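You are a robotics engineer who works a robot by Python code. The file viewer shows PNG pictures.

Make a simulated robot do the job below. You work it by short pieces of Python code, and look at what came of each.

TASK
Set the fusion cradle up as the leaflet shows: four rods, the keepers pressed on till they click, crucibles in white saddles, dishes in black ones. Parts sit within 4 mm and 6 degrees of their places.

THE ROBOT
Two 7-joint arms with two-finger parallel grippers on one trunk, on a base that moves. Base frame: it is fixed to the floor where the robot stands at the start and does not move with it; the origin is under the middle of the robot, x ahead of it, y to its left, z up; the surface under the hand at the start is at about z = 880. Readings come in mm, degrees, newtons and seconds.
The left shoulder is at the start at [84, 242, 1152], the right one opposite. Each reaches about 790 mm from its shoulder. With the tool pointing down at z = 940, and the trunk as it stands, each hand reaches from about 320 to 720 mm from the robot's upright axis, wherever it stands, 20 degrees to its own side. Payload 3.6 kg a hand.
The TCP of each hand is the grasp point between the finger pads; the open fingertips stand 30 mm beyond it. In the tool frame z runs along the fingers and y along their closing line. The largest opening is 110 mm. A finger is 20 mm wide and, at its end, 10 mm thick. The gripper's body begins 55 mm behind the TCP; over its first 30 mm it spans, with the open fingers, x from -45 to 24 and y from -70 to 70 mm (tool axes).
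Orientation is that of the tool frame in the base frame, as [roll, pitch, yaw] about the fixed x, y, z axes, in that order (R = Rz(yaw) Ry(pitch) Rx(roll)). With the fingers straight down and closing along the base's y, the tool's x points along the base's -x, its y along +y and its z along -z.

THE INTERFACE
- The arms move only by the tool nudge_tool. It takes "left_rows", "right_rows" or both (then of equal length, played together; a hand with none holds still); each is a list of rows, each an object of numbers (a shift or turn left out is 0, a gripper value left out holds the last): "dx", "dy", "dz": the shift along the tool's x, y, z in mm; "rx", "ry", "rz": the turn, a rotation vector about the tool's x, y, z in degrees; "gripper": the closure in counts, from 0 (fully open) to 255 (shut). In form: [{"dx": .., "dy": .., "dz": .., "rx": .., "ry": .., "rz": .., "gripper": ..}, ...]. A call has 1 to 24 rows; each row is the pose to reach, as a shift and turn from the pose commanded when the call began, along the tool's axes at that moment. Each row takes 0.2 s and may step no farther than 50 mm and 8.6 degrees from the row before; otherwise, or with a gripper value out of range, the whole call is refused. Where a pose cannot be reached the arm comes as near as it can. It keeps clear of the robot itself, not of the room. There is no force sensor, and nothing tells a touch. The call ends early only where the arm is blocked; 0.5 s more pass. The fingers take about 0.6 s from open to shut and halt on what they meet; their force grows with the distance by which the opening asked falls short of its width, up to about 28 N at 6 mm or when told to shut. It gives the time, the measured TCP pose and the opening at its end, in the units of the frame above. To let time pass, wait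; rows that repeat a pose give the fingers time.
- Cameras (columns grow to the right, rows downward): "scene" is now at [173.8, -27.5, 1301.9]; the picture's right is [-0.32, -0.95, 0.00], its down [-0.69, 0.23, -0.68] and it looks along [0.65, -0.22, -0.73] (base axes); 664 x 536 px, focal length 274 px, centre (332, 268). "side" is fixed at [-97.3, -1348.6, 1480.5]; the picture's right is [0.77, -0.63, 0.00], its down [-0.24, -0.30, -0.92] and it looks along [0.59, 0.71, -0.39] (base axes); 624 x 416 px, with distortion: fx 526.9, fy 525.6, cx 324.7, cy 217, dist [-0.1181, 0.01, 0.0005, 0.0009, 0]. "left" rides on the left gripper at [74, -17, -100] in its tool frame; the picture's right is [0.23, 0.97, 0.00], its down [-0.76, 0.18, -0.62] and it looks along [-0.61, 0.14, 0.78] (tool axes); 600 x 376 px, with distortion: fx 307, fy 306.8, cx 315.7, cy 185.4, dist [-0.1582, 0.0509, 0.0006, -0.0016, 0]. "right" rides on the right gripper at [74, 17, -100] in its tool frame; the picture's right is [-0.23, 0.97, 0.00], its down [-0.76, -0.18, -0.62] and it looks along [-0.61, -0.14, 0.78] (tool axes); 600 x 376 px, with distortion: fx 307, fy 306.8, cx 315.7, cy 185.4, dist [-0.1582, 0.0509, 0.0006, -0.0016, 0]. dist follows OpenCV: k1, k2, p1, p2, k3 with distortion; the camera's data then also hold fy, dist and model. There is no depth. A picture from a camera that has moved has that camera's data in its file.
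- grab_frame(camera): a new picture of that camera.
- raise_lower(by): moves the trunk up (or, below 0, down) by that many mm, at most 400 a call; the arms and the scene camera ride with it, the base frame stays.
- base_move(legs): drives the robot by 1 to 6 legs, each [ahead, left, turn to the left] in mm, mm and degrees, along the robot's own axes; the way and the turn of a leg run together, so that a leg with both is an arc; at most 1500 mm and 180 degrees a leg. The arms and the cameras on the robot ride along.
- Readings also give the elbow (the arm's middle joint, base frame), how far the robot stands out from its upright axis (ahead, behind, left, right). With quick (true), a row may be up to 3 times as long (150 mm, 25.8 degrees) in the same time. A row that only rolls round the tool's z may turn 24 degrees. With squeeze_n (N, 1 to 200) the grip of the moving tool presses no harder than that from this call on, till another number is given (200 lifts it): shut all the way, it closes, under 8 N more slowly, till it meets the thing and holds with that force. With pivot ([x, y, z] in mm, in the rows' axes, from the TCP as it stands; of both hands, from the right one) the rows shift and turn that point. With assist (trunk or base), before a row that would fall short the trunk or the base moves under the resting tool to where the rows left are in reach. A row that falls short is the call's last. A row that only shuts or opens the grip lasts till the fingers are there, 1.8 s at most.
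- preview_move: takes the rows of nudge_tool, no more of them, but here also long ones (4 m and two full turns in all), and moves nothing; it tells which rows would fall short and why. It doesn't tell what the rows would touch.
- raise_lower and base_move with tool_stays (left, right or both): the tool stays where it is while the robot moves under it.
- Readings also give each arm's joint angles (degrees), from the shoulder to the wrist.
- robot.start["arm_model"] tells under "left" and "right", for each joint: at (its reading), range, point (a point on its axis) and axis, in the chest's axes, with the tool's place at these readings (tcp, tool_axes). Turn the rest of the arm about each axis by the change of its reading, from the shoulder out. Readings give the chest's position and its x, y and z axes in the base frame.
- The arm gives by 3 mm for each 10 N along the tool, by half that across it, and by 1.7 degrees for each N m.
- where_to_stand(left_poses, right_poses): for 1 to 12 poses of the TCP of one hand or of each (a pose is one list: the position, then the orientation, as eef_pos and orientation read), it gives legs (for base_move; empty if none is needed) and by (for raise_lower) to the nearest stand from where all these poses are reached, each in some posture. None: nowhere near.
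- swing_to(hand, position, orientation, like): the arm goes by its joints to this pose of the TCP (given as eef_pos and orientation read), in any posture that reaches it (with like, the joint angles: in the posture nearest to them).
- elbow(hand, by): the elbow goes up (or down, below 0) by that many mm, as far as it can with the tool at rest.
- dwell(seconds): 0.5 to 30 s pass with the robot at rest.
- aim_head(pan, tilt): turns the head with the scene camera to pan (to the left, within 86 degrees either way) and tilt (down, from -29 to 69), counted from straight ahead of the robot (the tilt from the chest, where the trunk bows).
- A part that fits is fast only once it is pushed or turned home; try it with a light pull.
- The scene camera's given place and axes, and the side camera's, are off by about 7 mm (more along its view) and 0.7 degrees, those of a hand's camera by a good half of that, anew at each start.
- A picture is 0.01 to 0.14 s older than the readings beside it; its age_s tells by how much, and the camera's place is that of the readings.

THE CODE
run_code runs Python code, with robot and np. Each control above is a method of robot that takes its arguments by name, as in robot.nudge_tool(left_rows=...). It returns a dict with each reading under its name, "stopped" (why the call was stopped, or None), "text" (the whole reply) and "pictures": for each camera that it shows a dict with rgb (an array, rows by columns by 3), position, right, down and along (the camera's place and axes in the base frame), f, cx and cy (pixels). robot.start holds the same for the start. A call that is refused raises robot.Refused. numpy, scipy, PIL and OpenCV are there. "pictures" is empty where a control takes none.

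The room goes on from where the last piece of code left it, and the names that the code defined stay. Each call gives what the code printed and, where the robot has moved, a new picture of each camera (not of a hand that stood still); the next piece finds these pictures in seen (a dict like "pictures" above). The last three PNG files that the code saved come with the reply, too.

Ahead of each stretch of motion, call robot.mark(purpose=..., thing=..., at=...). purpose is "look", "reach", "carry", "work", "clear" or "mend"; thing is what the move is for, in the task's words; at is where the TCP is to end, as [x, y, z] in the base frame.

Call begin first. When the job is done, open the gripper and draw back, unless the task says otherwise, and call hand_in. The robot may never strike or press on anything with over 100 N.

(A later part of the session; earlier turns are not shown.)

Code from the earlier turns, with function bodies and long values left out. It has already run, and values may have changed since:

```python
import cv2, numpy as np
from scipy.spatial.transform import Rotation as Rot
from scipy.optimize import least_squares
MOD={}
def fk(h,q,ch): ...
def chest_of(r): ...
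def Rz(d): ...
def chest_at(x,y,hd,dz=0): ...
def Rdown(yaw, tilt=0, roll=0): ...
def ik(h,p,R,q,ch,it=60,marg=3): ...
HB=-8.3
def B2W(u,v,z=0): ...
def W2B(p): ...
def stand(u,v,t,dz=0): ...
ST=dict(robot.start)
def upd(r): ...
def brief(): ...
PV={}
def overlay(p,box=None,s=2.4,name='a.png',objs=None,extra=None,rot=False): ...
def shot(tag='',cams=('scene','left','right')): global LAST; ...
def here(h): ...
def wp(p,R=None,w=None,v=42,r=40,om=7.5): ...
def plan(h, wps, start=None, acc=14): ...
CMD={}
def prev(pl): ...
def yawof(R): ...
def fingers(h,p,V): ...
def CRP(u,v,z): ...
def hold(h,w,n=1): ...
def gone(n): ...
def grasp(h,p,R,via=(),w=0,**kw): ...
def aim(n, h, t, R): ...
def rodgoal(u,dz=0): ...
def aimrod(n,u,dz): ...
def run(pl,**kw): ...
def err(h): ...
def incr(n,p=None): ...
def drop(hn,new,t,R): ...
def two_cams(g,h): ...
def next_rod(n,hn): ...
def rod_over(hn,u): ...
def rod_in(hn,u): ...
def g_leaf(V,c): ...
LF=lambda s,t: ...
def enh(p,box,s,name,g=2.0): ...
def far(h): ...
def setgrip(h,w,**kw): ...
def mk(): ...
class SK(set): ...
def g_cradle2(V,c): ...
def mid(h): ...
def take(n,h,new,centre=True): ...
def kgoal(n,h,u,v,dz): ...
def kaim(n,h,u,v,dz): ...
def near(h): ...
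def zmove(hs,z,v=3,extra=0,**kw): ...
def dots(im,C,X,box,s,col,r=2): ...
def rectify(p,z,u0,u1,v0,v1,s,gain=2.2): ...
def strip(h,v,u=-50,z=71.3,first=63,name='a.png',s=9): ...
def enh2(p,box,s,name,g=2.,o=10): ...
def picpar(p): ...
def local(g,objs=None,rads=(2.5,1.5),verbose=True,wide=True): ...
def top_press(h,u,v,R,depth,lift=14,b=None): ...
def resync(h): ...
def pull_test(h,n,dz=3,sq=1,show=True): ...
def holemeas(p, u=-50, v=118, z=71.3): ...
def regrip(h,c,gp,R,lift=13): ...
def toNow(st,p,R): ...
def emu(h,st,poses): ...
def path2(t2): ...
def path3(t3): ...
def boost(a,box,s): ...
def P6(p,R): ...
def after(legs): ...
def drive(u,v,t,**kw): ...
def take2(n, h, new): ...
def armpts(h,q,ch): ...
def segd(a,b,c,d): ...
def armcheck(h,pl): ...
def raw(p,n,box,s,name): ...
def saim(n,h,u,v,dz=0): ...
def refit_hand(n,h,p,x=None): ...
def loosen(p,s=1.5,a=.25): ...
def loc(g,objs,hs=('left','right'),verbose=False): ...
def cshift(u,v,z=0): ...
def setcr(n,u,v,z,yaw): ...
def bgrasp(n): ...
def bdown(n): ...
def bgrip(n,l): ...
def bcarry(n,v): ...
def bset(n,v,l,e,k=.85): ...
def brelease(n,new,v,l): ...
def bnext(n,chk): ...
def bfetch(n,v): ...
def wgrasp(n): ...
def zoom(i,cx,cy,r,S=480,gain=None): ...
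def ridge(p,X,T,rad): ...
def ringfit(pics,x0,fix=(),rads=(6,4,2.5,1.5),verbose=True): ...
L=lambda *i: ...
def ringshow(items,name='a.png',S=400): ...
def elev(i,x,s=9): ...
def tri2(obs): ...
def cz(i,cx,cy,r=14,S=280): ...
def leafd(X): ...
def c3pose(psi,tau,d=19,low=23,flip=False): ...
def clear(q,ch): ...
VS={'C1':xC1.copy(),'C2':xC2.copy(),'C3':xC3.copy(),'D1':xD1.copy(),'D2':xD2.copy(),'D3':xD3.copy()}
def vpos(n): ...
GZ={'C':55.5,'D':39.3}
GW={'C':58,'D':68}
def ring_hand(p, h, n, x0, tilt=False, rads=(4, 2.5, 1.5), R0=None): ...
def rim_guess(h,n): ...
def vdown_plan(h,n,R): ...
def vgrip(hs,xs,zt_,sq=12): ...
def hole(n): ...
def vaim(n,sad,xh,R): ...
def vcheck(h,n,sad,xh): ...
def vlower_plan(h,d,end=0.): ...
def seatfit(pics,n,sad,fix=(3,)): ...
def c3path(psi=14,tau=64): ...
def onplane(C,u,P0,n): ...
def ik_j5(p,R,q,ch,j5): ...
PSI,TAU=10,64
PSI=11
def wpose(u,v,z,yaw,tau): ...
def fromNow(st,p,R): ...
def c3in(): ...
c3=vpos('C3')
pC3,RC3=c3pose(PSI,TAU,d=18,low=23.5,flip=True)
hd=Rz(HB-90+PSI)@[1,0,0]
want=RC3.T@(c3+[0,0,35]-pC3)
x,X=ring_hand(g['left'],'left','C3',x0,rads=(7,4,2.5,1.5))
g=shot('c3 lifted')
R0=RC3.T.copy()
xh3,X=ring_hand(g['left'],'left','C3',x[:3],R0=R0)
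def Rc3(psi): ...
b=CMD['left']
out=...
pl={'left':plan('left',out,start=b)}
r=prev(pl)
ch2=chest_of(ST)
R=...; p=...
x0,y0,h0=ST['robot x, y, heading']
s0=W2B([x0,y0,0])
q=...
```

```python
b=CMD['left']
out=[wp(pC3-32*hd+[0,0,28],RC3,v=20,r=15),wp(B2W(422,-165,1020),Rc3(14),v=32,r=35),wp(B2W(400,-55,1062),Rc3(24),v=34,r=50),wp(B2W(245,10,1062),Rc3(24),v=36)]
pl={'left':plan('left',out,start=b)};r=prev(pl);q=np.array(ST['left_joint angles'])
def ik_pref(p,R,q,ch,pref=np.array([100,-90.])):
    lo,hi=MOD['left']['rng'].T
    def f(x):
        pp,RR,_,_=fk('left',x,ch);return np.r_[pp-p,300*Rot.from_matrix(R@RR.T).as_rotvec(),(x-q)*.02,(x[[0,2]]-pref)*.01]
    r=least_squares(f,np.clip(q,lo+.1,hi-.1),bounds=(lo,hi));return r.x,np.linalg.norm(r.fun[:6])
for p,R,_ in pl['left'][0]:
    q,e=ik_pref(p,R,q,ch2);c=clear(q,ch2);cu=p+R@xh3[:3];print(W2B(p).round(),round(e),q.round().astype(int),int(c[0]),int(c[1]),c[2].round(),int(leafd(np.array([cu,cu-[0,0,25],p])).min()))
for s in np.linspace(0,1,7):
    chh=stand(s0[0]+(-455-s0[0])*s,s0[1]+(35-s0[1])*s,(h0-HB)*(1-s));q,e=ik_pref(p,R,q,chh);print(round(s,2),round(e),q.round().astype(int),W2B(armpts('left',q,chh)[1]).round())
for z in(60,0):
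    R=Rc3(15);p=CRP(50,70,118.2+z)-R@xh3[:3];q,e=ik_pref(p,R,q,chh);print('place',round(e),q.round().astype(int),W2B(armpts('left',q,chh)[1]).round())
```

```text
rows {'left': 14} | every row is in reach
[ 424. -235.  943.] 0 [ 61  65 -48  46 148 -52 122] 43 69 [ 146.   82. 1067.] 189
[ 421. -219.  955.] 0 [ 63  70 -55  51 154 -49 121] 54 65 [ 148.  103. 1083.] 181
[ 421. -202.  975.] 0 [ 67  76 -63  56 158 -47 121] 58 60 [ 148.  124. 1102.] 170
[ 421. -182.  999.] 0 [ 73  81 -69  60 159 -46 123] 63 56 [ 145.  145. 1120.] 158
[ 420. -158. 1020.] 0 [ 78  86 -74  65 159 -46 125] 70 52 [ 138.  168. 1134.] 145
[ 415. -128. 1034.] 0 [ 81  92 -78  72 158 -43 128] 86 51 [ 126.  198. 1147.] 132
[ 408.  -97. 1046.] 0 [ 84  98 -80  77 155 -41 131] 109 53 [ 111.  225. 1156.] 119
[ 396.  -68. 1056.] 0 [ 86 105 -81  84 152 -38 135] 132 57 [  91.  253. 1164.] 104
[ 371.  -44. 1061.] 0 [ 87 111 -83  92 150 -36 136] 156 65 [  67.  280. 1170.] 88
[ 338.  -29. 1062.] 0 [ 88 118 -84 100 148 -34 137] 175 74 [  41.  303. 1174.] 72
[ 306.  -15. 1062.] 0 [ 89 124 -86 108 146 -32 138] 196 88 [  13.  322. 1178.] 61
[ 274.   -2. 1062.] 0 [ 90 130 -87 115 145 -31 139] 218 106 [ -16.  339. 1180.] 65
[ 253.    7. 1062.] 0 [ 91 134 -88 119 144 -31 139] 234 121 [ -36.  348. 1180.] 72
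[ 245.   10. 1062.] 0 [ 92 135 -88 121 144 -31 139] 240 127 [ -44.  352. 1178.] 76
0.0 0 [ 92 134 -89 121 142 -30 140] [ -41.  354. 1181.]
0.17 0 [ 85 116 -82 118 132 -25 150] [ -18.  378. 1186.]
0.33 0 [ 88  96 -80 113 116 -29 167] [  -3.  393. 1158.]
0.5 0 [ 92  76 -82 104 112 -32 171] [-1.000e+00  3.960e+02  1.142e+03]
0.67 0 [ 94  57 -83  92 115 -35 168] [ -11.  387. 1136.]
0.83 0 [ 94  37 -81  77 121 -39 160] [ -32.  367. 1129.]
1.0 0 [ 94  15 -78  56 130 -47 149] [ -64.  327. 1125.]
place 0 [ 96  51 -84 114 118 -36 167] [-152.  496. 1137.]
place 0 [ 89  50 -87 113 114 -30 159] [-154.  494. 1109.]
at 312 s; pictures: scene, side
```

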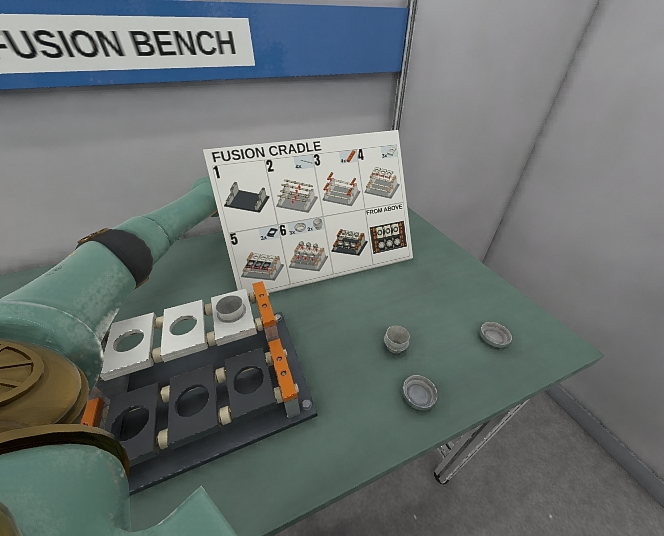

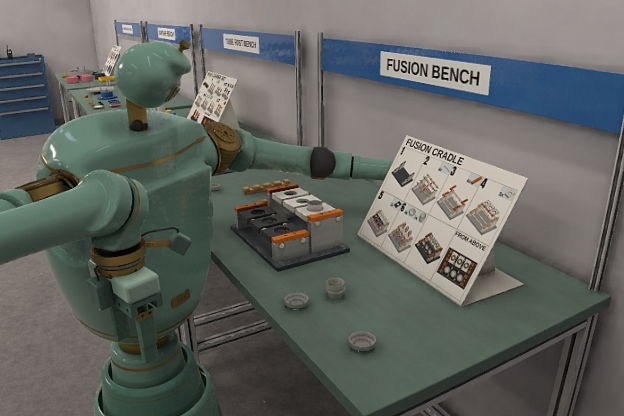

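```python
import inspect
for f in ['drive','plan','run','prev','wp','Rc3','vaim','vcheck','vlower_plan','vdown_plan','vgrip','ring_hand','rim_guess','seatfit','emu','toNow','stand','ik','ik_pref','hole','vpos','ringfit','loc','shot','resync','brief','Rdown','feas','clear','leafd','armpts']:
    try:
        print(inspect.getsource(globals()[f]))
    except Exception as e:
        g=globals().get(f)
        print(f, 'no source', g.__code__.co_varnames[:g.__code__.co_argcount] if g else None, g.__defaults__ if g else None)
print(brief())
```

```text
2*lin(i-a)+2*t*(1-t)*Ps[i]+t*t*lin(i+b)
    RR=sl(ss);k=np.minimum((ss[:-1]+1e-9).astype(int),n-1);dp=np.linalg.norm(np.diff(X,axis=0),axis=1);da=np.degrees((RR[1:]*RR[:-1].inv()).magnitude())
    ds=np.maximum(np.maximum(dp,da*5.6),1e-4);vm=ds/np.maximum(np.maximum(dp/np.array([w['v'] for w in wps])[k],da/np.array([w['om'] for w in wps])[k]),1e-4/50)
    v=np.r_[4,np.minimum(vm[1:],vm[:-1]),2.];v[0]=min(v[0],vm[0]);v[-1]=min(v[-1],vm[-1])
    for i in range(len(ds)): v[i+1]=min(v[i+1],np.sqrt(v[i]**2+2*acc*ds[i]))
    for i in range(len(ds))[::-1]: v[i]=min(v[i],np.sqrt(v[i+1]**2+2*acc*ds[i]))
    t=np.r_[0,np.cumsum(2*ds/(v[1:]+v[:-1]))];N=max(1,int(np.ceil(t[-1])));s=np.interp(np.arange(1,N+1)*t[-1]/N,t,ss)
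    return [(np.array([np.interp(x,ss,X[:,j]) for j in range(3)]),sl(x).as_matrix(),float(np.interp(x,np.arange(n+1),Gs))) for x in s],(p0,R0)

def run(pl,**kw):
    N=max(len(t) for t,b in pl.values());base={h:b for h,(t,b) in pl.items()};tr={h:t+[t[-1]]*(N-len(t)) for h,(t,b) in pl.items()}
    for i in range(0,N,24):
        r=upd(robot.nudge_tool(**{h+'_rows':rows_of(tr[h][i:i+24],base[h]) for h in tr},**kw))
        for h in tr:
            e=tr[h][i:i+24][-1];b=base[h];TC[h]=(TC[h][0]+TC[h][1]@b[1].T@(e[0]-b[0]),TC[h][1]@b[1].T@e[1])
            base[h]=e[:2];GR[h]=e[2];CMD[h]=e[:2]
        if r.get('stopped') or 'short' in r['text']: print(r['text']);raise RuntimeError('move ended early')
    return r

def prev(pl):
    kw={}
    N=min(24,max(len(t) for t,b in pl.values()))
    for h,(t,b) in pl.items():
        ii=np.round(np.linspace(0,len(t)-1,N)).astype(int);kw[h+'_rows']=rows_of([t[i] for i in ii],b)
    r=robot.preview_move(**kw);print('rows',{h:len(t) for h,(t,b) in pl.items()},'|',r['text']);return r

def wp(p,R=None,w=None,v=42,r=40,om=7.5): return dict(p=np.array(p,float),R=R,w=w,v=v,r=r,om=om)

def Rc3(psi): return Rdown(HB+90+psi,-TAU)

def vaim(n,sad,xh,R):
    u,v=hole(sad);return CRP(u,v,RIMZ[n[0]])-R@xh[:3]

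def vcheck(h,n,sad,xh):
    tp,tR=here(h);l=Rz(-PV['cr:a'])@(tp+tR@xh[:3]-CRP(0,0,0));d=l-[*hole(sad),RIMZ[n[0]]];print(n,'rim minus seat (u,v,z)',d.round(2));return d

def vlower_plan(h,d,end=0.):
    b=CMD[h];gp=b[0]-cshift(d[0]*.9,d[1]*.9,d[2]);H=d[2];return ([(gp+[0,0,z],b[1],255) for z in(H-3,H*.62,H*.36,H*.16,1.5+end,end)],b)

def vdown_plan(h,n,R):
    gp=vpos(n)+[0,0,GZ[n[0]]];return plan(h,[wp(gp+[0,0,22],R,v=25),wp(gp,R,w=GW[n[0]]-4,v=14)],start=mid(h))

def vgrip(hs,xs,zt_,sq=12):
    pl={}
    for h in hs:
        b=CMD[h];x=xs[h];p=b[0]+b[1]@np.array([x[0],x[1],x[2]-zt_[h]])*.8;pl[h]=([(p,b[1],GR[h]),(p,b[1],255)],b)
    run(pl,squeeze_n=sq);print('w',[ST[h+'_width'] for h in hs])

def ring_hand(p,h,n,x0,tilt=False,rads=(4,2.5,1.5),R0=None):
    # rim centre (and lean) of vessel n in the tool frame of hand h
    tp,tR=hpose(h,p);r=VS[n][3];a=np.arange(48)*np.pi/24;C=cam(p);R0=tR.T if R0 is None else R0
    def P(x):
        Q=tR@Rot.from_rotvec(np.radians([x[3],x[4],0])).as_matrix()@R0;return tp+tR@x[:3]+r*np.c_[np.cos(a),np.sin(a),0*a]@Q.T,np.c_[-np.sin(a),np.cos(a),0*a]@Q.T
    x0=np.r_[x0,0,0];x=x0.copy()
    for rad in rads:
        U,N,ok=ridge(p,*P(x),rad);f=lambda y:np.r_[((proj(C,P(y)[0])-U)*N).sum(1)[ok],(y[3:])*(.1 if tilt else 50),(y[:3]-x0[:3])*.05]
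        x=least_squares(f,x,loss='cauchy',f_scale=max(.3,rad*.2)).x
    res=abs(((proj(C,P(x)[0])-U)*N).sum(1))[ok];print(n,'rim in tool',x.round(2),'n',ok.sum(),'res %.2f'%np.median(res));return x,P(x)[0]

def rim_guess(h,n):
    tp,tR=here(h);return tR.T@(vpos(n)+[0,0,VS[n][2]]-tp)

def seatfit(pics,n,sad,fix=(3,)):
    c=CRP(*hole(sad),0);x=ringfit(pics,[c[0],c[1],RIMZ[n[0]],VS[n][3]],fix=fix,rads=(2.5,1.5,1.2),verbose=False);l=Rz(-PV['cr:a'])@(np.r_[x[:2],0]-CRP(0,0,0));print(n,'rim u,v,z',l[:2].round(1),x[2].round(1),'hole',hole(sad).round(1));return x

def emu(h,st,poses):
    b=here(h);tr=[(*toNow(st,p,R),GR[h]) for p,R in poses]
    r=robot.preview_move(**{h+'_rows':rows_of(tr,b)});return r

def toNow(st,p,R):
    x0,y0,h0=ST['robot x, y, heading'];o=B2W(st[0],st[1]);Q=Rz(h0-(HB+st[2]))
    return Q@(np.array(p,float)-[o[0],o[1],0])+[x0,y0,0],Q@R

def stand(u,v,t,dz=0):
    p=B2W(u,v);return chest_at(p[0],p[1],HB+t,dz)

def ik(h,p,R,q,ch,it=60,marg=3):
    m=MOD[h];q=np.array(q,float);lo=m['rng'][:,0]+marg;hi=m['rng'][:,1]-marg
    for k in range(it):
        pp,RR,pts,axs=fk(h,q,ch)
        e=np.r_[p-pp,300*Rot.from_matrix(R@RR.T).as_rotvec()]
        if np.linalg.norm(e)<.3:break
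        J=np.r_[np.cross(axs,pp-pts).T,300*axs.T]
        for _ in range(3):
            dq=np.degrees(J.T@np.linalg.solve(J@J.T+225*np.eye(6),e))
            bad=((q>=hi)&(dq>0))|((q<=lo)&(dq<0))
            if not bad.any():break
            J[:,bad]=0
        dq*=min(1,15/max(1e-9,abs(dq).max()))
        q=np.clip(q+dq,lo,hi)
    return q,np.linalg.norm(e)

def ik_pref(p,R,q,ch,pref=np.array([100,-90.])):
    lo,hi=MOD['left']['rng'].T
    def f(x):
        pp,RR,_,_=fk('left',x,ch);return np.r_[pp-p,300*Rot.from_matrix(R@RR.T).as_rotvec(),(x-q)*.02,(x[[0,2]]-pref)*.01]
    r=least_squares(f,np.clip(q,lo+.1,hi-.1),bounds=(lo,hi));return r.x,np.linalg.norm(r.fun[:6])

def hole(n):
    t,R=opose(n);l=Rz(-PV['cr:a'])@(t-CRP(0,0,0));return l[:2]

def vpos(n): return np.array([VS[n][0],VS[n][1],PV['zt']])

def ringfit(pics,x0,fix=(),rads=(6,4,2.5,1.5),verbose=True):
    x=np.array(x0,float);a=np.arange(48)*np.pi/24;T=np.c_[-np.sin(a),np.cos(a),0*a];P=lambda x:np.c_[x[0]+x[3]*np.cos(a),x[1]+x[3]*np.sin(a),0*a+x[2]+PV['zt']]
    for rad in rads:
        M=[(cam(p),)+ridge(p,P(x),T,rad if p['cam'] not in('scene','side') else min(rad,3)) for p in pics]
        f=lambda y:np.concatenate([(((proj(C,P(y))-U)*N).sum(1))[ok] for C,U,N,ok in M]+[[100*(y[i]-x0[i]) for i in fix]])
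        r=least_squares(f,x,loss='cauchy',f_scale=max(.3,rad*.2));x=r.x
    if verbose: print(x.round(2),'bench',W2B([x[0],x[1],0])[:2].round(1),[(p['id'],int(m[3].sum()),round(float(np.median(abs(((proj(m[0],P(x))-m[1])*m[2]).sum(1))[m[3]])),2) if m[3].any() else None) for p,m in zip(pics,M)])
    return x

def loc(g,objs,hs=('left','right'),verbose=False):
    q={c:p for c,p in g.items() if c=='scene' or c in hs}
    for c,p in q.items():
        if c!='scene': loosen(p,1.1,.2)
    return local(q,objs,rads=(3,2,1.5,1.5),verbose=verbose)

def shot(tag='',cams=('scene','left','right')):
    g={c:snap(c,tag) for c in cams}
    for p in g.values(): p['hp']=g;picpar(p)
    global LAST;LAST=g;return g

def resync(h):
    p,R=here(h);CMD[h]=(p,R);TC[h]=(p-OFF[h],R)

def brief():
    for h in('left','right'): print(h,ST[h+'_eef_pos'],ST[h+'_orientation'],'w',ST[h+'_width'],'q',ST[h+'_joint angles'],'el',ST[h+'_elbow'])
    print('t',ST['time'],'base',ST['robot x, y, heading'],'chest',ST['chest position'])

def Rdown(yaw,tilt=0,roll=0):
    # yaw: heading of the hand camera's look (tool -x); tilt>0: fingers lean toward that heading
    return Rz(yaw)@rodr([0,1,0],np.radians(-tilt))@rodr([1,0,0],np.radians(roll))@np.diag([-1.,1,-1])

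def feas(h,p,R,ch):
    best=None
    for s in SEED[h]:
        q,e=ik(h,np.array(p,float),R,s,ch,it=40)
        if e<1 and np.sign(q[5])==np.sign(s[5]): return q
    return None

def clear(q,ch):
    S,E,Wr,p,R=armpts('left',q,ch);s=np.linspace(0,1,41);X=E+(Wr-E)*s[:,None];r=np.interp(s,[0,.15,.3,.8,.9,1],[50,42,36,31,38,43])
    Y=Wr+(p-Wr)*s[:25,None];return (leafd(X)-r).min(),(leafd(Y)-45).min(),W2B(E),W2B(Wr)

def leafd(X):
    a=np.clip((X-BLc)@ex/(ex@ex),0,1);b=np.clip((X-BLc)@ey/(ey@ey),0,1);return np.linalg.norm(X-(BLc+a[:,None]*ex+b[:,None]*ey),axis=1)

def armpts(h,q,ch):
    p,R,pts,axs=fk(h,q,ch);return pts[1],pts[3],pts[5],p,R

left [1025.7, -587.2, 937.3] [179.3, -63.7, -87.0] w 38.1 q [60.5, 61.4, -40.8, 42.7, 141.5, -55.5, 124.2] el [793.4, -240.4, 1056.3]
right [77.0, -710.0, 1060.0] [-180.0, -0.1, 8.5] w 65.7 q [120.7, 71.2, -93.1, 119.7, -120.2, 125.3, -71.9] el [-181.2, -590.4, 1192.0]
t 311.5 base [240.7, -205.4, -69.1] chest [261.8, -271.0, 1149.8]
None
at 312 s; pictures: none, as the robot has not moved
```

```python
print(MOD['left']['rng'])
for p_,R_,g_ in pl['left'][0]: print(W2B(p_).round(0), Rot.from_matrix(R_).as_euler('xyz',degrees=True).round(0), g_)
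print(pl['left'][1][0], CMD['left'][0], TAU)
```

```text
[[ -66.  170.]
 [ -23.  147.]
 [-147.  147.]
 [   2.  144.]
 [-164.  164.]
 [-164.  164.]
 [-172.  172.]]
[ 424. -235.  943.] [180. -64. -87.] 255.0
[ 421. -219.  955.] [180. -64. -87.] 255.0
[ 421. -202.  975.] [180. -64. -86.] 255.0
[ 421. -182.  999.] [-180.  -64.  -85.] 255.0
[ 420. -158. 1020.] [180. -64. -84.] 255.0
[ 415. -128. 1034.] [-180.  -64.  -81.] 255.0
[ 408.  -97. 1046.] [180. -64. -78.] 255.0
[ 396.  -68. 1056.] [180. -64. -75.] 255.0
[ 371.  -44. 1061.] [-180.  -64.  -74.] 255.0
[ 338.  -29. 1062.] [-180.  -64.  -74.] 255.0
[ 306.  -15. 1062.] [-180.  -64.  -74.] 255.0
[ 274.   -2. 1062.] [-180.  -64.  -74.] 255.0
[ 253.    7. 1062.] [-180.  -64.  -74.] 255.0
[ 245.   10. 1062.] [-180.  -64.  -74.] 255.0
[1025.62457808 -587.78379957  937.4052365 ] [1025.62457808 -587.78379957  937.4052365 ] 64
at 312 s; pictures: none, as the robot has not moved
```

```python
q0=np.array(ST['left_joint angles'],float)
x0,y0,h0=ST['robot x, y, heading'];chC=chest_at(x0,y0,h0)
def simway(psi,uv,z=1062):
    pl_=plan('left',[wp(B2W(422,-165,1020),Rc3(14),v=30),wp(B2W(400,-55,1062),Rc3(24),v=35),wp(B2W(*uv,z),Rc3(psi),v=35)])
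    q=q0.copy();mc=999
    for p_,R_,g_ in pl_[0]:
        q,e=ik('left',p_,R_,q,chC);c=clear(q,chC);mc=min(mc,c[0],c[1])
    print('psi',psi,uv,'end q',q.round(0),'e %.1f'%e,'clear %.0f'%mc)
    p_,R_=pl_[0][-1][:2]
    for s in np.linspace(0,1,7)[1:]:
        ch=stand(-406.7+(-455+406.7)*s,20.9+(35-20.9)*s,-60.8*(1-s));q,e=ik('left',p_,R_,q,ch);c=clear(q,ch)
        print('   s %.2f'%s,q.round(0),'e %.1f'%e,'clr %.0f %.0f'%(c[0],c[1]),c[2].round(0))
print('WL hole bench',W2B(CRP(*hole('WL'),118.2)).round(1))
for psi,uv in[(24,(245,10)),(12,(245,10)),(0,(245,10)),(10,(200,40))]: simway(psi,uv)
```

```text
WL hole bench [ 52.4  68.8 998.5]
psi 24 (245, 10) end q [ 81. 135. -86. 121. 160. -25. 121.] e 0.1 clear 39
   s 0.17 [ 67. 118. -72. 118. 155. -18. 127.] e 0.0 clr 240 127 [ -15.  368. 1227.]
   s 0.33 [ 31. 103. -32. 113. 138. -17. 145.] e 0.2 clr 241 127 [  -2.  384. 1214.]
   s 0.50 [-38. 110.  37. 104. 141. -16. 144.] e 0.2 clr 241 127 [  -0.  385. 1217.]
   s 0.67 [-58. 127.  57.  92. 151. -18. 137.] e 0.1 clr 240 127 [ -11.  376. 1215.]
   s 0.83 [-63. 144.  62.  81. 161. -21. 130.] e 13.1 clr 251 137 [ -39.  367. 1216.]
   s 1.00 [-63. 144.  66.  90. 161. -18. 126.] e 108.2 clr 343 228 [-112.  435. 1218.]
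psi 12 (245, 10) end q [ 93. 131. -89. 112. 161. -46. 125.] e 0.1 clear 39
   s 0.17 [ 88. 113. -83. 110. 156. -40. 129.] e 0.0 clr 239 127 [  -4.  370. 1176.]
   s 0.33 [ 83.  93. -75. 104. 146. -40. 139.] e 0.0 clr 239 127 [   7.  384. 1157.]
   s 0.50 [ 84.  73. -71.  95. 137. -46. 147.] e 0.0 clr 239 127 [   8.  384. 1129.]
   s 0.67 [ 88.  53. -72.  82. 135. -51. 148.] e 0.0 clr 239 127 [  -3.  371. 1115.]
   s 0.83 [ 90.  32. -72.  65. 138. -58. 143.] e 0.1 clr 239 127 [ -26.  343. 1113.]
   s 1.00 [ 94.   6. -70.  35. 144. -69. 134.] e 0.1 clr 239 127 [ -60.  282. 1126.]
psi 0 (245, 10) end q [108. 126. -94. 103. 161. -69. 132.] e 0.2 clear 39
   s 0.17 [110. 108. -98. 101. 159. -62. 131.] e 0.0 clr 233 124 [  15.  357. 1137.]
   s 0.33 [104.  89. -95.  95. 161. -57. 128.] e 0.3 clr 233 124 [  24.  367. 1152.]
   s 0.50 [ 99.  69. -90.  84. 161. -58. 129.] e 0.0 clr 233 124 [  22.  365. 1150.]
   s 0.67 [ 97.  49. -86.  70. 161. -63. 129.] e 0.0 clr 233 124 [   9.  349. 1142.]
   s 0.83 [ 96.  25. -80.  48. 161. -75. 129.] e 0.3 clr 233 125 [ -15.  307. 1134.]
   s 1.00 [ 96.   0. -72.  20. 159. -88. 126.] e 21.7 clr 239 131 [ -60.  248. 1139.]
psi 10 (200, 40) end q [ 97. 140. -91. 118. 161. -53. 126.] e 0.1 clear 38
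   s 0.17 [ 94. 122. -88. 118. 156. -45. 129.] e 0.0 clr 280 169 [ -49.  395. 1168.]
   s 0.33 [ 90. 103. -83. 113. 150. -41. 135.] e 0.0 clr 280 169 [ -32.  414. 1163.]
   s 0.50 [ 89.  83. -79. 106. 142. -43. 142.] e 0.0 clr 280 169 [ -26.  421. 1144.]
   s 0.67 [ 91.  63. -78.  95. 139. -47. 145.] e 0.0 clr 280 169 [ -31.  416. 1130.]
   s 0.83 [ 92.  43. -78.  81. 141. -52. 143.] e 0.0 clr 280 169 [ -47.  398. 1123.]
   s 1.00 [ 93.  22. -77.  61. 146. -60. 138.] e 0.1 clr 280 169 [ -73.  363. 1122.]
at 312 s; pictures: none, as the robot has not moved
```

```python
def way(pm,psi,uv,z=1062):
    return plan('left',[wp(B2W(422,-165,1020),Rc3(min(pm,14)),v=30),wp(B2W(400,-55,1062),Rc3(pm),v=35),wp(B2W(*uv,z),Rc3(psi),v=35)])
for pm in (11,15,19,24):
    pl_=way(pm,12,(220,25));q=q0.copy();o=[]
    for p_,R_,g_ in pl_[0]:
        q,e=ik('left',p_,R_,q,chC);c=clear(q,chC);o.append((round(c[0]),round(c[1]),round(e),int(q[1]),int(q[4])))
    print(pm,o)
pl={'left':way(17,12,(220,25))};r=prev(pl)
```

```text
11 [(38, 70, 0, 61, 141), (51, 65, 0, 65, 142), (61, 62, 0, 70, 144), (68, 60, 0, 75, 147), (80, 59, 0, 80, 152), (100, 60, 0, 87, 161), (125, 63, 0, 79, 146), (151, 72, 0, 73, 139), (169, 77, 0, 67, 134), (184, 82, 0, 61, 131), (200, 93, 0, 55, 130), (220, 109, 0, 50, 130), (240, 129, 0, 45, 131), (255, 143, 0, 41, 132), (260, 149, 0, 40, 133)]
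15 [(39, 70, 0, 61, 141), (51, 63, 0, 66, 142), (58, 58, 0, 71, 143), (63, 55, 0, 76, 146), (73, 54, 0, 82, 151), (94, 56, 2, 89, 161), (120, 60, 0, 77, 138), (147, 68, 0, 71, 132), (167, 75, 0, 65, 129), (182, 80, 0, 60, 128), (200, 92, 0, 54, 128), (220, 109, 0, 49, 129), (240, 129, 0, 45, 131), (255, 143, 0, 41, 132), (260, 149, 0, 40, 133)]
19 [(39, 70, 0, 61, 141), (51, 63, 0, 66, 142), (58, 58, 0, 71, 143), (63, 55, 0, 76, 146), (73, 53, 0, 82, 151), (92, 54, 0, 91, 161), (117, 57, 0, 96, 161), (142, 65, 0, 102, 161), (164, 72, 0, 108, 160), (181, 79, 0, 114, 161), (200, 92, 0, 120, 161), (220, 109, 0, 125, 161), (241, 129, 0, 131, 161), (255, 143, 0, 134, 161), (260, 149, 0, 136, 161)]
24 [(39, 70, 0, 61, 141), (51, 63, 0, 66, 142), (58, 58, 0, 71, 143), (63, 55, 0, 76, 146), (72, 53, 0, 83, 150), (89, 51, 0, 92, 161), (112, 54, 0, 98, 161), (136, 60, 0, 104, 160), (160, 69, 0, 110, 161), (179, 77, 0, 115, 160), (199, 91, 0, 120, 161), (220, 109, 0, 126, 161), (241, 129, 0, 131, 161), (255, 143, 0, 134, 161), (260, 149, 0, 136, 161)]
rows {'left': 15} | every row is in reach
at 312 s; pictures: scene, side
```

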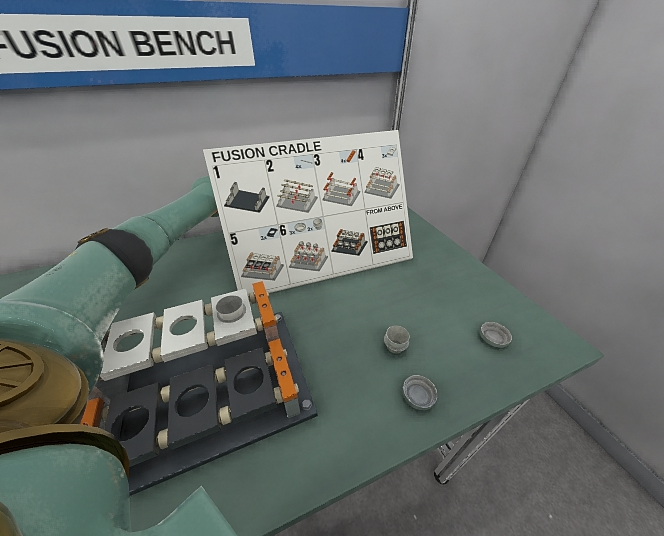

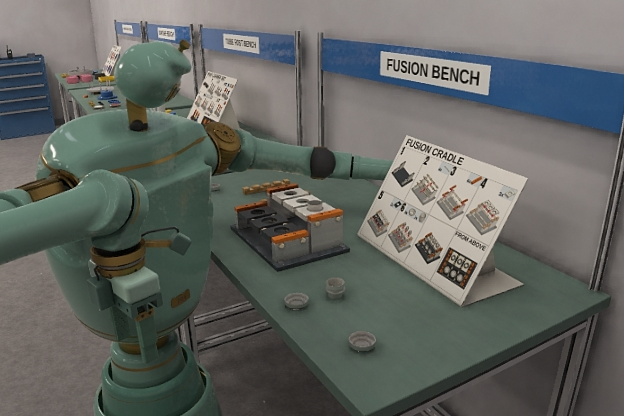

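```python
for pm in (11,17,24):
    pl_=way(pm,12,(220,25));q=q0.copy();print('pm',pm)
    for p_,R_,g_ in pl_[0]:
        q,e=ik('left',p_,R_,q,chC);c=clear(q,chC);print('  ',q.round(0),'e %.0f'%e,'el',c[2].round(0),'wr',c[3].round(0))
```

```text
pm 11
   [ 61.  61. -41.  42. 142. -56. 124.] e 0 el [ 143.   70. 1064.] wr [ 394.  -70. 1030.]
   [ 58.  66. -40.  47. 143. -56. 126.] e 0 el [ 144.   92. 1072.] wr [ 393.  -53. 1047.]
   [ 56.  71. -40.  52. 145. -56. 128.] e 0 el [ 144.  116. 1084.] wr [ 392.  -33. 1067.]
   [ 54.  75. -39.  56. 148. -56. 130.] e 0 el [ 142.  137. 1098.] wr [ 390.  -12. 1087.]
   [ 50.  81. -37.  60. 152. -56. 129.] e 0 el [ 138.  160. 1115.] wr [ 387.   12. 1104.]
   [ 35.  87. -28.  63. 161. -55. 125.] e 0 el [ 131.  186. 1137.] wr [ 382.   42. 1119.]
   [ -7.  80.  29.  67. 147. -65. 137.] e 0 el [ 118.  205. 1106.] wr [ 375.   74. 1130.]
   [-13.  74.  45.  71. 139. -73. 144.] e 0 el [ 105.  221. 1083.] wr [ 363.  104. 1141.]
   [-18.  67.  57.  79. 134. -78. 151.] e 0 el [  86.  239. 1059.] wr [ 337.  125. 1145.]
   [-23.  61.  64.  89. 132. -81. 157.] e 0 el [  63.  255. 1038.] wr [ 306.  139. 1145.]
   [-26.  56.  69.  97. 131. -83. 161.] e 0 el [  40.  270. 1022.] wr [ 274.  153. 1145.]
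   [-29.  50.  74. 105. 131. -85. 164.] e 0 el [  16.  283. 1009.] wr [ 243.  167. 1145.]
   [-32.  45.  78. 111. 132. -86. 167.] e 0 el [ -10.  295. 1000.] wr [ 213.  180. 1145.]
   [-33.  42.  80. 115. 133. -87. 168.] e 0 el [-27. 302. 994.] wr [ 192.  189. 1145.]
   [-34.  41.  81. 117. 133. -88. 169.] e 0 el [-34. 304. 992.] wr [ 184.  192. 1145.]
pm 17
   [ 60.  62. -41.  43. 142. -55. 124.] e 0 el [ 142.   72. 1063.] wr [ 393.  -70. 1030.]
   [ 58.  66. -41.  49. 142. -54. 127.] e 0 el [ 144.   96. 1073.] wr [ 390.  -54. 1047.]
   [ 55.  72. -40.  55. 144. -52. 129.] e 0 el [ 143.  122. 1086.] wr [ 387.  -34. 1067.]
   [ 52.  77. -39.  59. 146. -51. 131.] e 0 el [ 141.  145. 1102.] wr [ 383.  -13. 1087.]
   [ 48.  83. -38.  64. 151. -49. 130.] e 0 el [ 136.  169. 1121.] wr [ 377.   10. 1104.]
   [ 75.  91. -71.  69. 161. -46. 125.] e 1 el [ 127.  195. 1150.] wr [ 369.   39. 1119.]
   [ 88.  96. -84.  72. 161. -48. 126.] e 0 el [ 114.  220. 1156.] wr [ 361.   70. 1131.]
   [ 89. 102. -84.  77. 161. -48. 127.] e 0 el [  98.  246. 1162.] wr [ 346.   99. 1141.]
   [ 90. 108. -85.  84. 161. -48. 127.] e 0 el [  77.  272. 1167.] wr [ 323.  122. 1145.]
   [ 90. 114. -86.  92. 161. -46. 127.] e 0 el [  54.  295. 1172.] wr [ 294.  136. 1145.]
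   [ 91. 120. -87. 100. 161. -45. 126.] e 0 el [  29.  315. 1175.] wr [ 266.  151. 1145.]
   [ 91. 125. -88. 106. 161. -45. 125.] e 0 el [   3.  333. 1177.] wr [ 237.  165. 1145.]
   [ 92. 131. -89. 112. 161. -45. 125.] e 0 el [ -24.  347. 1177.] wr [ 210.  179. 1145.]
   [ 93. 135. -90. 115. 161. -46. 125.] e 0 el [ -43.  355. 1177.] wr [ 192.  188. 1145.]
   [ 94. 136. -90. 117. 161. -47. 125.] e 0 el [ -50.  358. 1176.] wr [ 184.  192. 1145.]
pm 24
   [ 60.  62. -41.  43. 142. -55. 124.] e 0 el [ 142.   72. 1063.] wr [ 393.  -70. 1030.]
   [ 58.  66. -41.  49. 142. -54. 127.] e 0 el [ 144.   96. 1073.] wr [ 390.  -54. 1047.]
   [ 55.  72. -40.  55. 144. -52. 129.] e 0 el [ 143.  122. 1086.] wr [ 387.  -34. 1067.]
   [ 52.  77. -39.  59. 146. -51. 131.] e 0 el [ 141.  145. 1102.] wr [ 383.  -13. 1087.]
   [ 47.  83. -38.  64. 151. -48. 130.] e 0 el [ 136.  170. 1122.] wr [ 376.   10. 1104.]
   [ 49.  92. -48.  71. 161. -41. 125.] e 0 el [ 125.  199. 1157.] wr [ 362.   37. 1119.]
   [ 69.  98. -69.  77. 161. -38. 126.] e 0 el [ 110.  226. 1171.] wr [ 348.   66. 1131.]
   [ 72. 105. -73.  84. 161. -35. 127.] e 0 el [  91.  253. 1185.] wr [ 328.   93. 1141.]
   [ 78. 110. -79.  90. 161. -36. 127.] e 0 el [  70.  277. 1188.] wr [ 306.  116. 1145.]
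   [ 83. 116. -83.  96. 161. -37. 126.] e 0 el [  48.  298. 1188.] wr [ 281.  132. 1145.]
   [ 86. 121. -85. 102. 161. -39. 125.] e 0 el [  25.  317. 1188.] wr [ 256.  148. 1145.]
   [ 89. 126. -87. 108. 161. -41. 125.] e 0 el [   0.  334. 1186.] wr [ 231.  164. 1145.]
   [ 91. 131. -89. 113. 161. -44. 125.] e 0 el [ -25.  347. 1182.] wr [ 207.  178. 1145.]
   [ 93. 135. -90. 116. 161. -46. 125.] e 0 el [ -43.  355. 1178.] wr [ 191.  188. 1145.]
   [ 94. 136. -90. 117. 161. -47. 125.] e 0 el [ -50.  358. 1176.] wr [ 184.  192. 1145.]
at 312 s; pictures: none, as the robot has not moved
```

```python
pl={'left':way(21,12,(225,22))};r=prev(pl)
assert 'every row is in reach' in r['text']
robot.mark(purpose='carry',thing='crucible',at=pl['left'][0][-1][0].round(1).tolist())
run(pl);g=shot('c3 out');brief()
```

```text
rows {'left': 15} | every row is in reach
left [864.7, -295.2, 1060.3] [-179.9, -64.0, -86.3] w 38.1 q [102.1, 136.2, -91.1, 116.3, 153.3, -51.8, 134.3] el [641.1, 75.1, 1138.7]
right [76.9, -709.7, 1060.1] [-180.0, -0.1, 8.5] w 65.7 q [120.6, 71.1, -93.1, 119.7, -120.2, 125.2, -71.9] el [-181.2, -590.4, 1192.0]
t 315.4 base [240.7, -205.4, -69.1] chest [261.5, -269.5, 1149.3]
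at 315 s; pictures: scene, left, side
```

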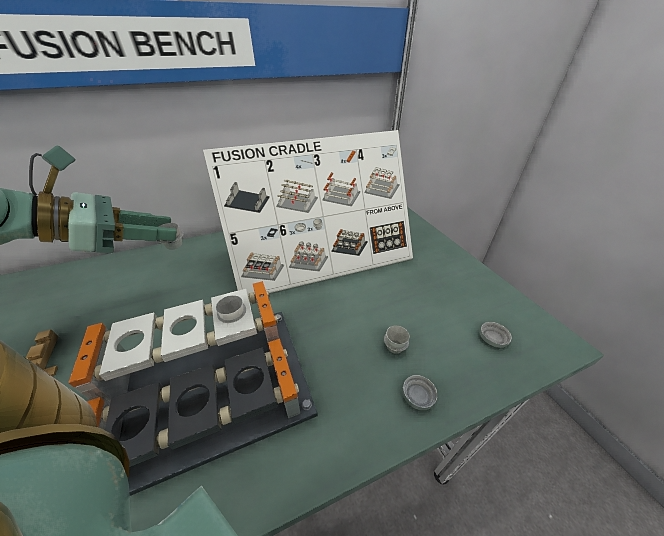

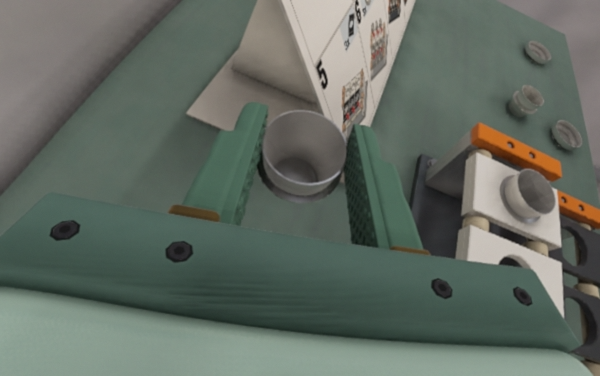

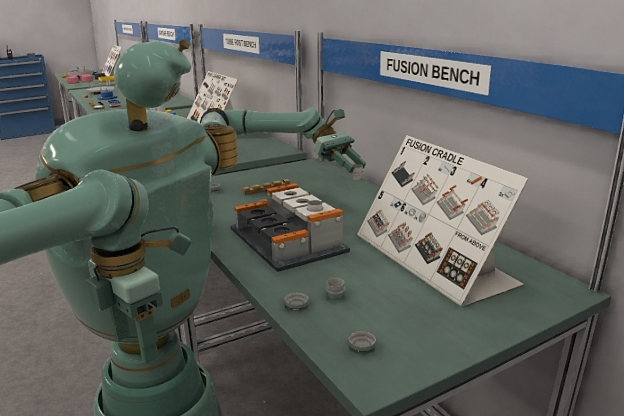

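```python
robot.mark(purpose='carry',thing='crucible',at=[864.7,-295.2,1060.3])
r=drive(-455,35,0,tool_stays='left');print(r['text'][:400])
upd(robot.aim_head(pan=0,tilt=40))
g=shot('at A');loc(g,[],verbose=True);resync('left');resync('right');brief()
print(W2B(here('left')[0]).round(1),W2B(here('right')[0]).round(1))
```

```text
leg [-51.1 -13.1  60.8]
None base bench [-456.6   29.9] 0.5
time: 324.6
left_eef_pos: [864.8, -293.4, 1060.8]
left_orientation: [-179.7, -63.9, -86.3]
left_width: 38.1
left_joint angles: [96.2, 15.7, -80.0, 51.3, 148.8, -60.4, 135.7]
left_elbow: [622.6, 53.9, 1129.3]
right_eef_pos: [552.3, -574.0, 1059.8]
right_orientation: [-180.0, -0.1, 69.4]
right_width: 65.7
right_joint angles: [120.8, 71.2, -93.1, 119.7, -120.2, 125.4, -72.0]
right_elbow: [323.0, -738
393 scene cr:106/0.16 R1:27/0.34 R2:22/0.29 R3:23/0.39 R4:25/0.34 KL:56/0.19 KR3:64/0.13 KRH:63/0.12 KLH:62/0.29 WM:79/0.16 WL:79/0.22 WR:72/0.23 BR:72/0.35 BM:70/0.33 BL:74/0.32
394 left cr:29/0.51 R1:4/0.17 R4:6/0.50 KR3:35/0.18 KRH:61/0.28 WM:30/0.23 WR:60/0.16 BR:29/0.37 BM:14/0.31 Fleft:60/0.30
395 right Fright:56/0.16
left [864.7, -293.3, 1061.0] [-179.5, -63.7, -86.5] w 38.1 q [96.2, 15.7, -80.0, 51.3, 148.8, -60.4, 135.7] el [622.6, 53.9, 1129.3]
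right [552.0, -574.1, 1059.9] [-180.0, -0.1, 69.4] w 65.7 q [120.8, 71.2, -93.1, 119.7, -120.2, 125.4, -72.0] el [323.0, -738.7, 1191.2]
t 326.0 base [192.5, -189.5, -7.8] chest [256.9, -197.6, 1151.0]
[ 222.6   25.7 1060.5] [ -47.1 -298.3 1061. ]
at 326 s; pictures: scene, right, side
```

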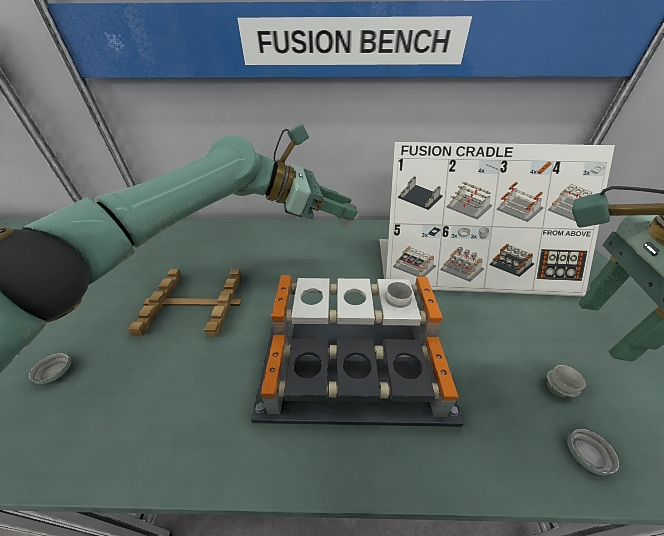

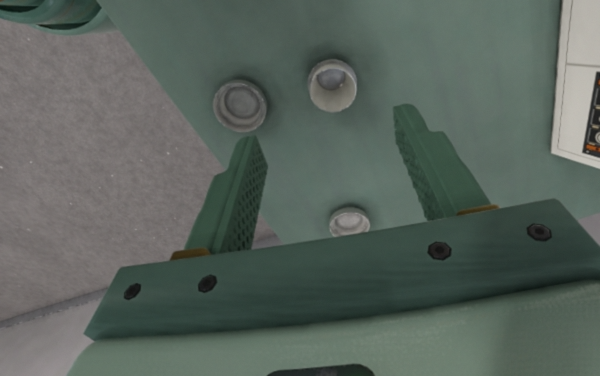

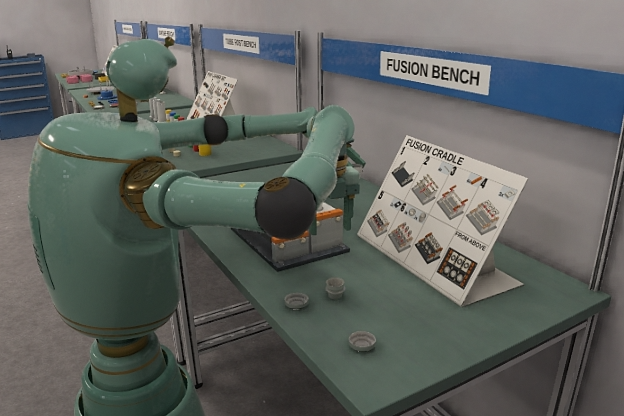

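```python
x,pts=ring_hand(g['left'],'left','C3',xh3[:3],R0=RC3.T)
x_t,pts_t=ring_hand(g['left'],'left','C3',xh3[:3],tilt=True,R0=RC3.T)
tp,tR=here('left');print('rim world',tp+tR@x[:3])
for n in('C1','D2','D3'):
    print(n,np.round(VS[n],1));xx=ringfit([g['scene'],g['right']],VS[n],fix=(2,3),rads=(4,2.5,1.5))
xx=ringfit([g['scene']],VS['D1'],fix=(2,3),rads=(4,2.5,1.5));print(VS['D1'])
```

```text
C3 rim in tool [-0.33 -0.11 20.6   0.   -0.  ] n 40 res 0.14
C3 rim in tool [-0.61 -0.13 20.96  2.02  0.24] n 41 res 0.10
rim world [ 865.3593376  -310.0234511  1051.10000109]
C1 [ 547.1 -593.2   35.    19. ]
[ 546.84 -593.87   35.     18.95] bench [ -47.6 -319.1] [(393, 47, 0.31), (395, 48, 0.17)]
D2 [ 461.6 -566.3   14.7   24.4]
[ 461.29 -566.49   14.7    24.4 ] bench [-136.2 -304.3] [(393, 47, 0.42), (395, 46, 0.41)]
D3 [ 468.9 -761.3   14.7   24.4]
[ 467.15 -763.2    14.7    24.4 ] bench [-102.  -498.1] [(393, 0, None), (395, 34, 0.22)]
[687.86 210.31  14.7   24.4 ] bench [-24.1 497. ] [(393, 47, 0.21)]
[687.00999143 210.19969877  14.7         24.4       ]
at 326 s; pictures: none, as the robot has not moved
```

```python
xh3=x.copy();xh3[:3]=[-.9,-.1,21.2]
VS['C1'][:2]=[546.84,-593.87]
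RL=Rc3(12);aim=vaim('C3','WL',xh3,RL);RR=Rdown(-110)
pl={'left':plan('left',[wp(aim+cshift(25,0,50),RL,v=40,r=30),wp(aim+[0,0,26],RL,v=20)]),
    'right':plan('right',[wp(vpos('C1')+[0,0,GZ['C']+60],RR,w=GW['C'],v=20)])}
r=prev(pl);assert 'every row is in reach' in r['text']
robot.mark(purpose='carry',thing='crucible',at=(aim+[0,0,26]).round(1).tolist())
run(pl);g=shot('c3 over WL');loc(g,[],verbose=True);err('left');err('right')
x,pts=ring_hand(g['left'],'left','C3',xh3[:3],R0=RC3.T);d=vcheck('left','C3','WL',x)
tp,tR=here('left');w_=tp+tR@x[:3]
xx=ringfit([g['scene'],g['left']],[w_[0],w_[1],w_[2]-PV['zt'],VS['C3'][3]],fix=(),rads=(2.5,1.5,1.2));print('in tool',tR.T@(np.r_[xx[:2],xx[2]+PV['zt']]-tp))
ringshow([(g['scene']['id'],xx,[]),(g['left']['id'],xx,[])])
```

```text
rows {'left': 8, 'right': 5} | every row is in reach
396 scene cr:108/0.20 R1:27/0.34 R2:22/0.28 R3:22/0.44 R4:20/0.47 KL:56/0.19 KR3:60/0.10 KRH:64/0.14 KLH:36/0.16 WM:79/0.16 WL:57/0.19 WR:72/0.23 BR:74/0.33 BM:72/0.34 BL:73/0.32
397 left R1:10/0.22 R2:4/0.13 KR3:59/0.17 KRH:32/0.27 WM:46/0.16 WL:13/0.69 WR:47/0.22 BR:46/0.25 BM:49/0.36 BL:5/0.65 Fleft:58/0.21
398 right Fright:56/0.32
left at [ 700.3 -206.4 1035.3] yaw 94.07 err [-0.11 -0.5   0.67][-0.17  0.15  0.02] vs TC [-1.11 -1.45  0.37][-0.17  0.15  0.02] read-cam [ 1.4 -1.1  0.1] w 38.1 q [96, 50, -90, 111, 126, -33, 153] chest z 1151.0 t 328.0
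right at [ 547.3 -593.4  994. ] yaw -109.93 err [ 0.44  0.51 -1.86][0.23 0.19 0.07] vs TC [-0.76 -0.29 -0.96][0.23 0.19 0.07] read-cam [ 0.4 -0.4  0. ] w 58.6 q [112, 76, -95, 121, -122, 114, -70] chest z 1151.0 t 328.0
C3 rim in tool [-6.100e-01 -2.000e-02  2.098e+01  0.000e+00  0.000e+00] n 41 res 0.15
C3 rim minus seat (u,v,z) [-0.14 -0.49 27.08]
[ 701.47 -225.97  143.8    19.22] bench [52.3 67.3] [(396, 28, 0.32), (397, 32, 0.05)]
in tool [-1.52330134  0.11645353 22.50133697]
at 328 s; pictures: scene, right, left, side, a.png
```

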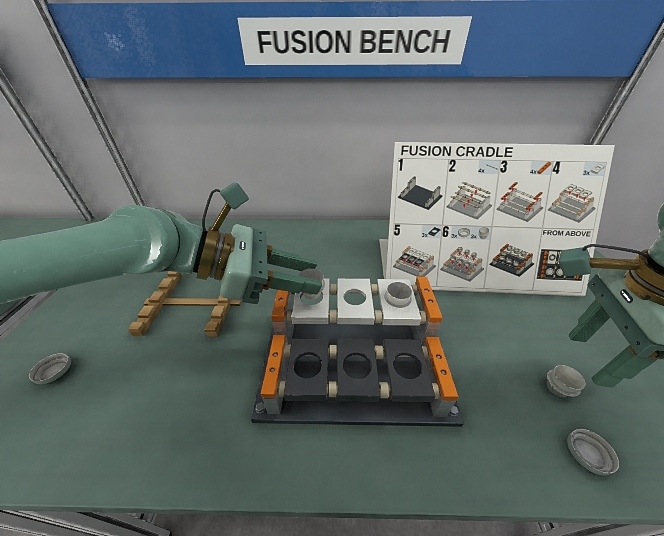

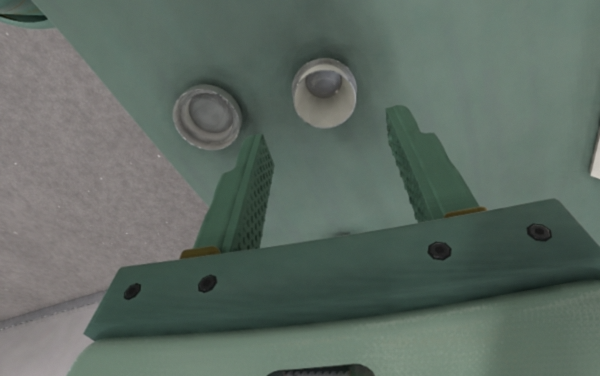

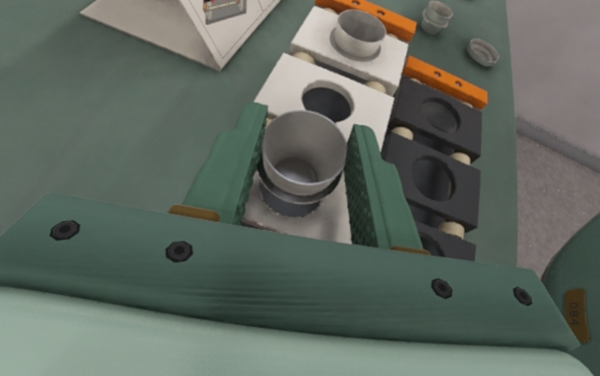

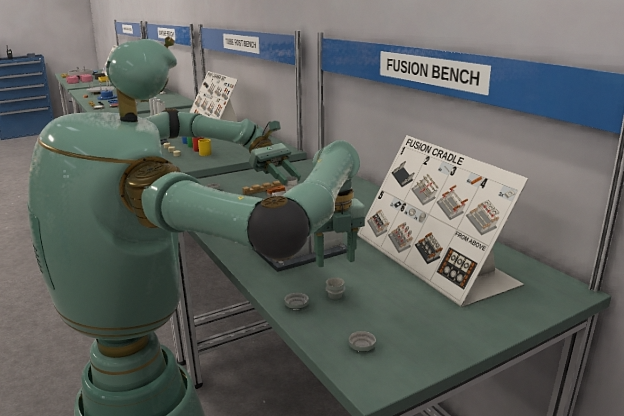

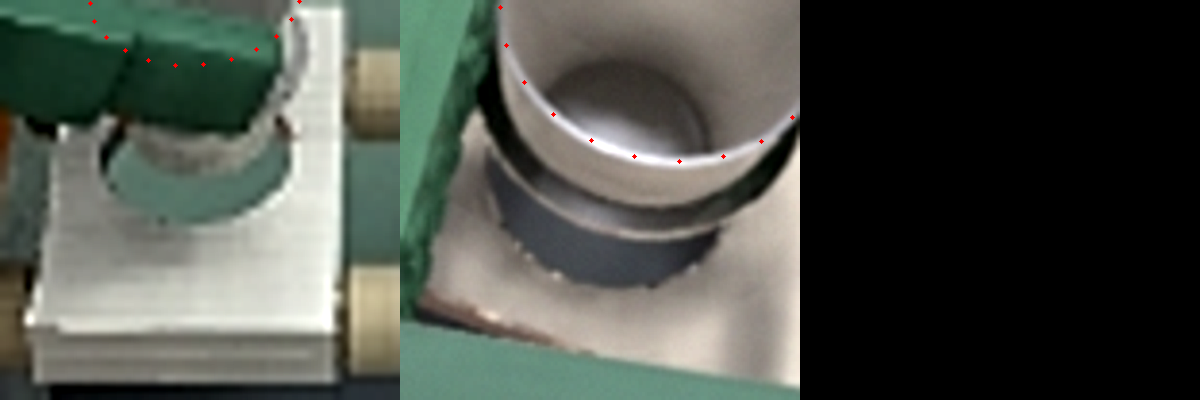

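```python
xh3=np.array([-1.4,.1,22.3]);d=vcheck('left','C3','WL',xh3)
xx=ringfit([g['scene'],g['right']],VS['C1'],fix=(2,3),rads=(3,2,1.5));VS['C1'][:2]=xx[:2]
pl={'left':vlower_plan('left',d,-.2),'right':vdown_plan('right','C1',RR)}
r=prev(pl);assert 'every row is in reach' in r['text']
robot.mark(purpose='carry',thing='crucible',at=pl['left'][0][-1][0].round(1).tolist())
run(pl);g=shot('c3 seated');loc(g,[]);err('left');err('right')
x,pts=ring_hand(g['left'],'left','C3',xh3[:3],R0=RC3.T,tilt=True);d=vcheck('left','C3','WL',xh3)
xr,pts=ring_hand(g['right'],'right','C1',rim_guess('right','C1'))
```

```text
C3 rim minus seat (u,v,z) [-0.08 -1.34 25.8 ]
[ 547.17 -593.03   35.     18.95] bench [ -47.4 -318.2] [(396, 47, 0.23), (398, 47, 0.25)]
rows {'left': 6, 'right': 5} | every row is in reach
left at [ 701.  -204.4 1010.3] yaw 93.97 err [0.31 0.33 1.69][-0.19  0.06  0.11] vs TC [-0.69 -0.62  1.39][-0.19  0.06  0.11] read-cam [ 0.4 -1.5 -1. ] w 38.1 q [92, 49, -90, 110, 126, -32, 149] chest z 1151.0 t 329.4
right at [ 547.3 -594.4  935.3] yaw -110.00 err [ 0.1  -1.35 -0.55][-0.27 -0.01  0.  ] vs TC [-1.08 -1.65 -0.57][-0.04  0.18  0.07] read-cam [1.9 1.3 0.7] w 53.4 q [104, 76, -98, 122, -125, 104, -64] chest z 1151.0 t 329.4
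C3 rim in tool [-1.02  0.07 21.49  0.59  0.51] n 39 res 0.09
C3 rim minus seat (u,v,z) [0.33 0.76 0.83]
C1 rim in tool [ 1.72 -0.09 17.27 -0.   -0.  ] n 38 res 0.17
at 329 s; pictures: scene, right, left, side
```

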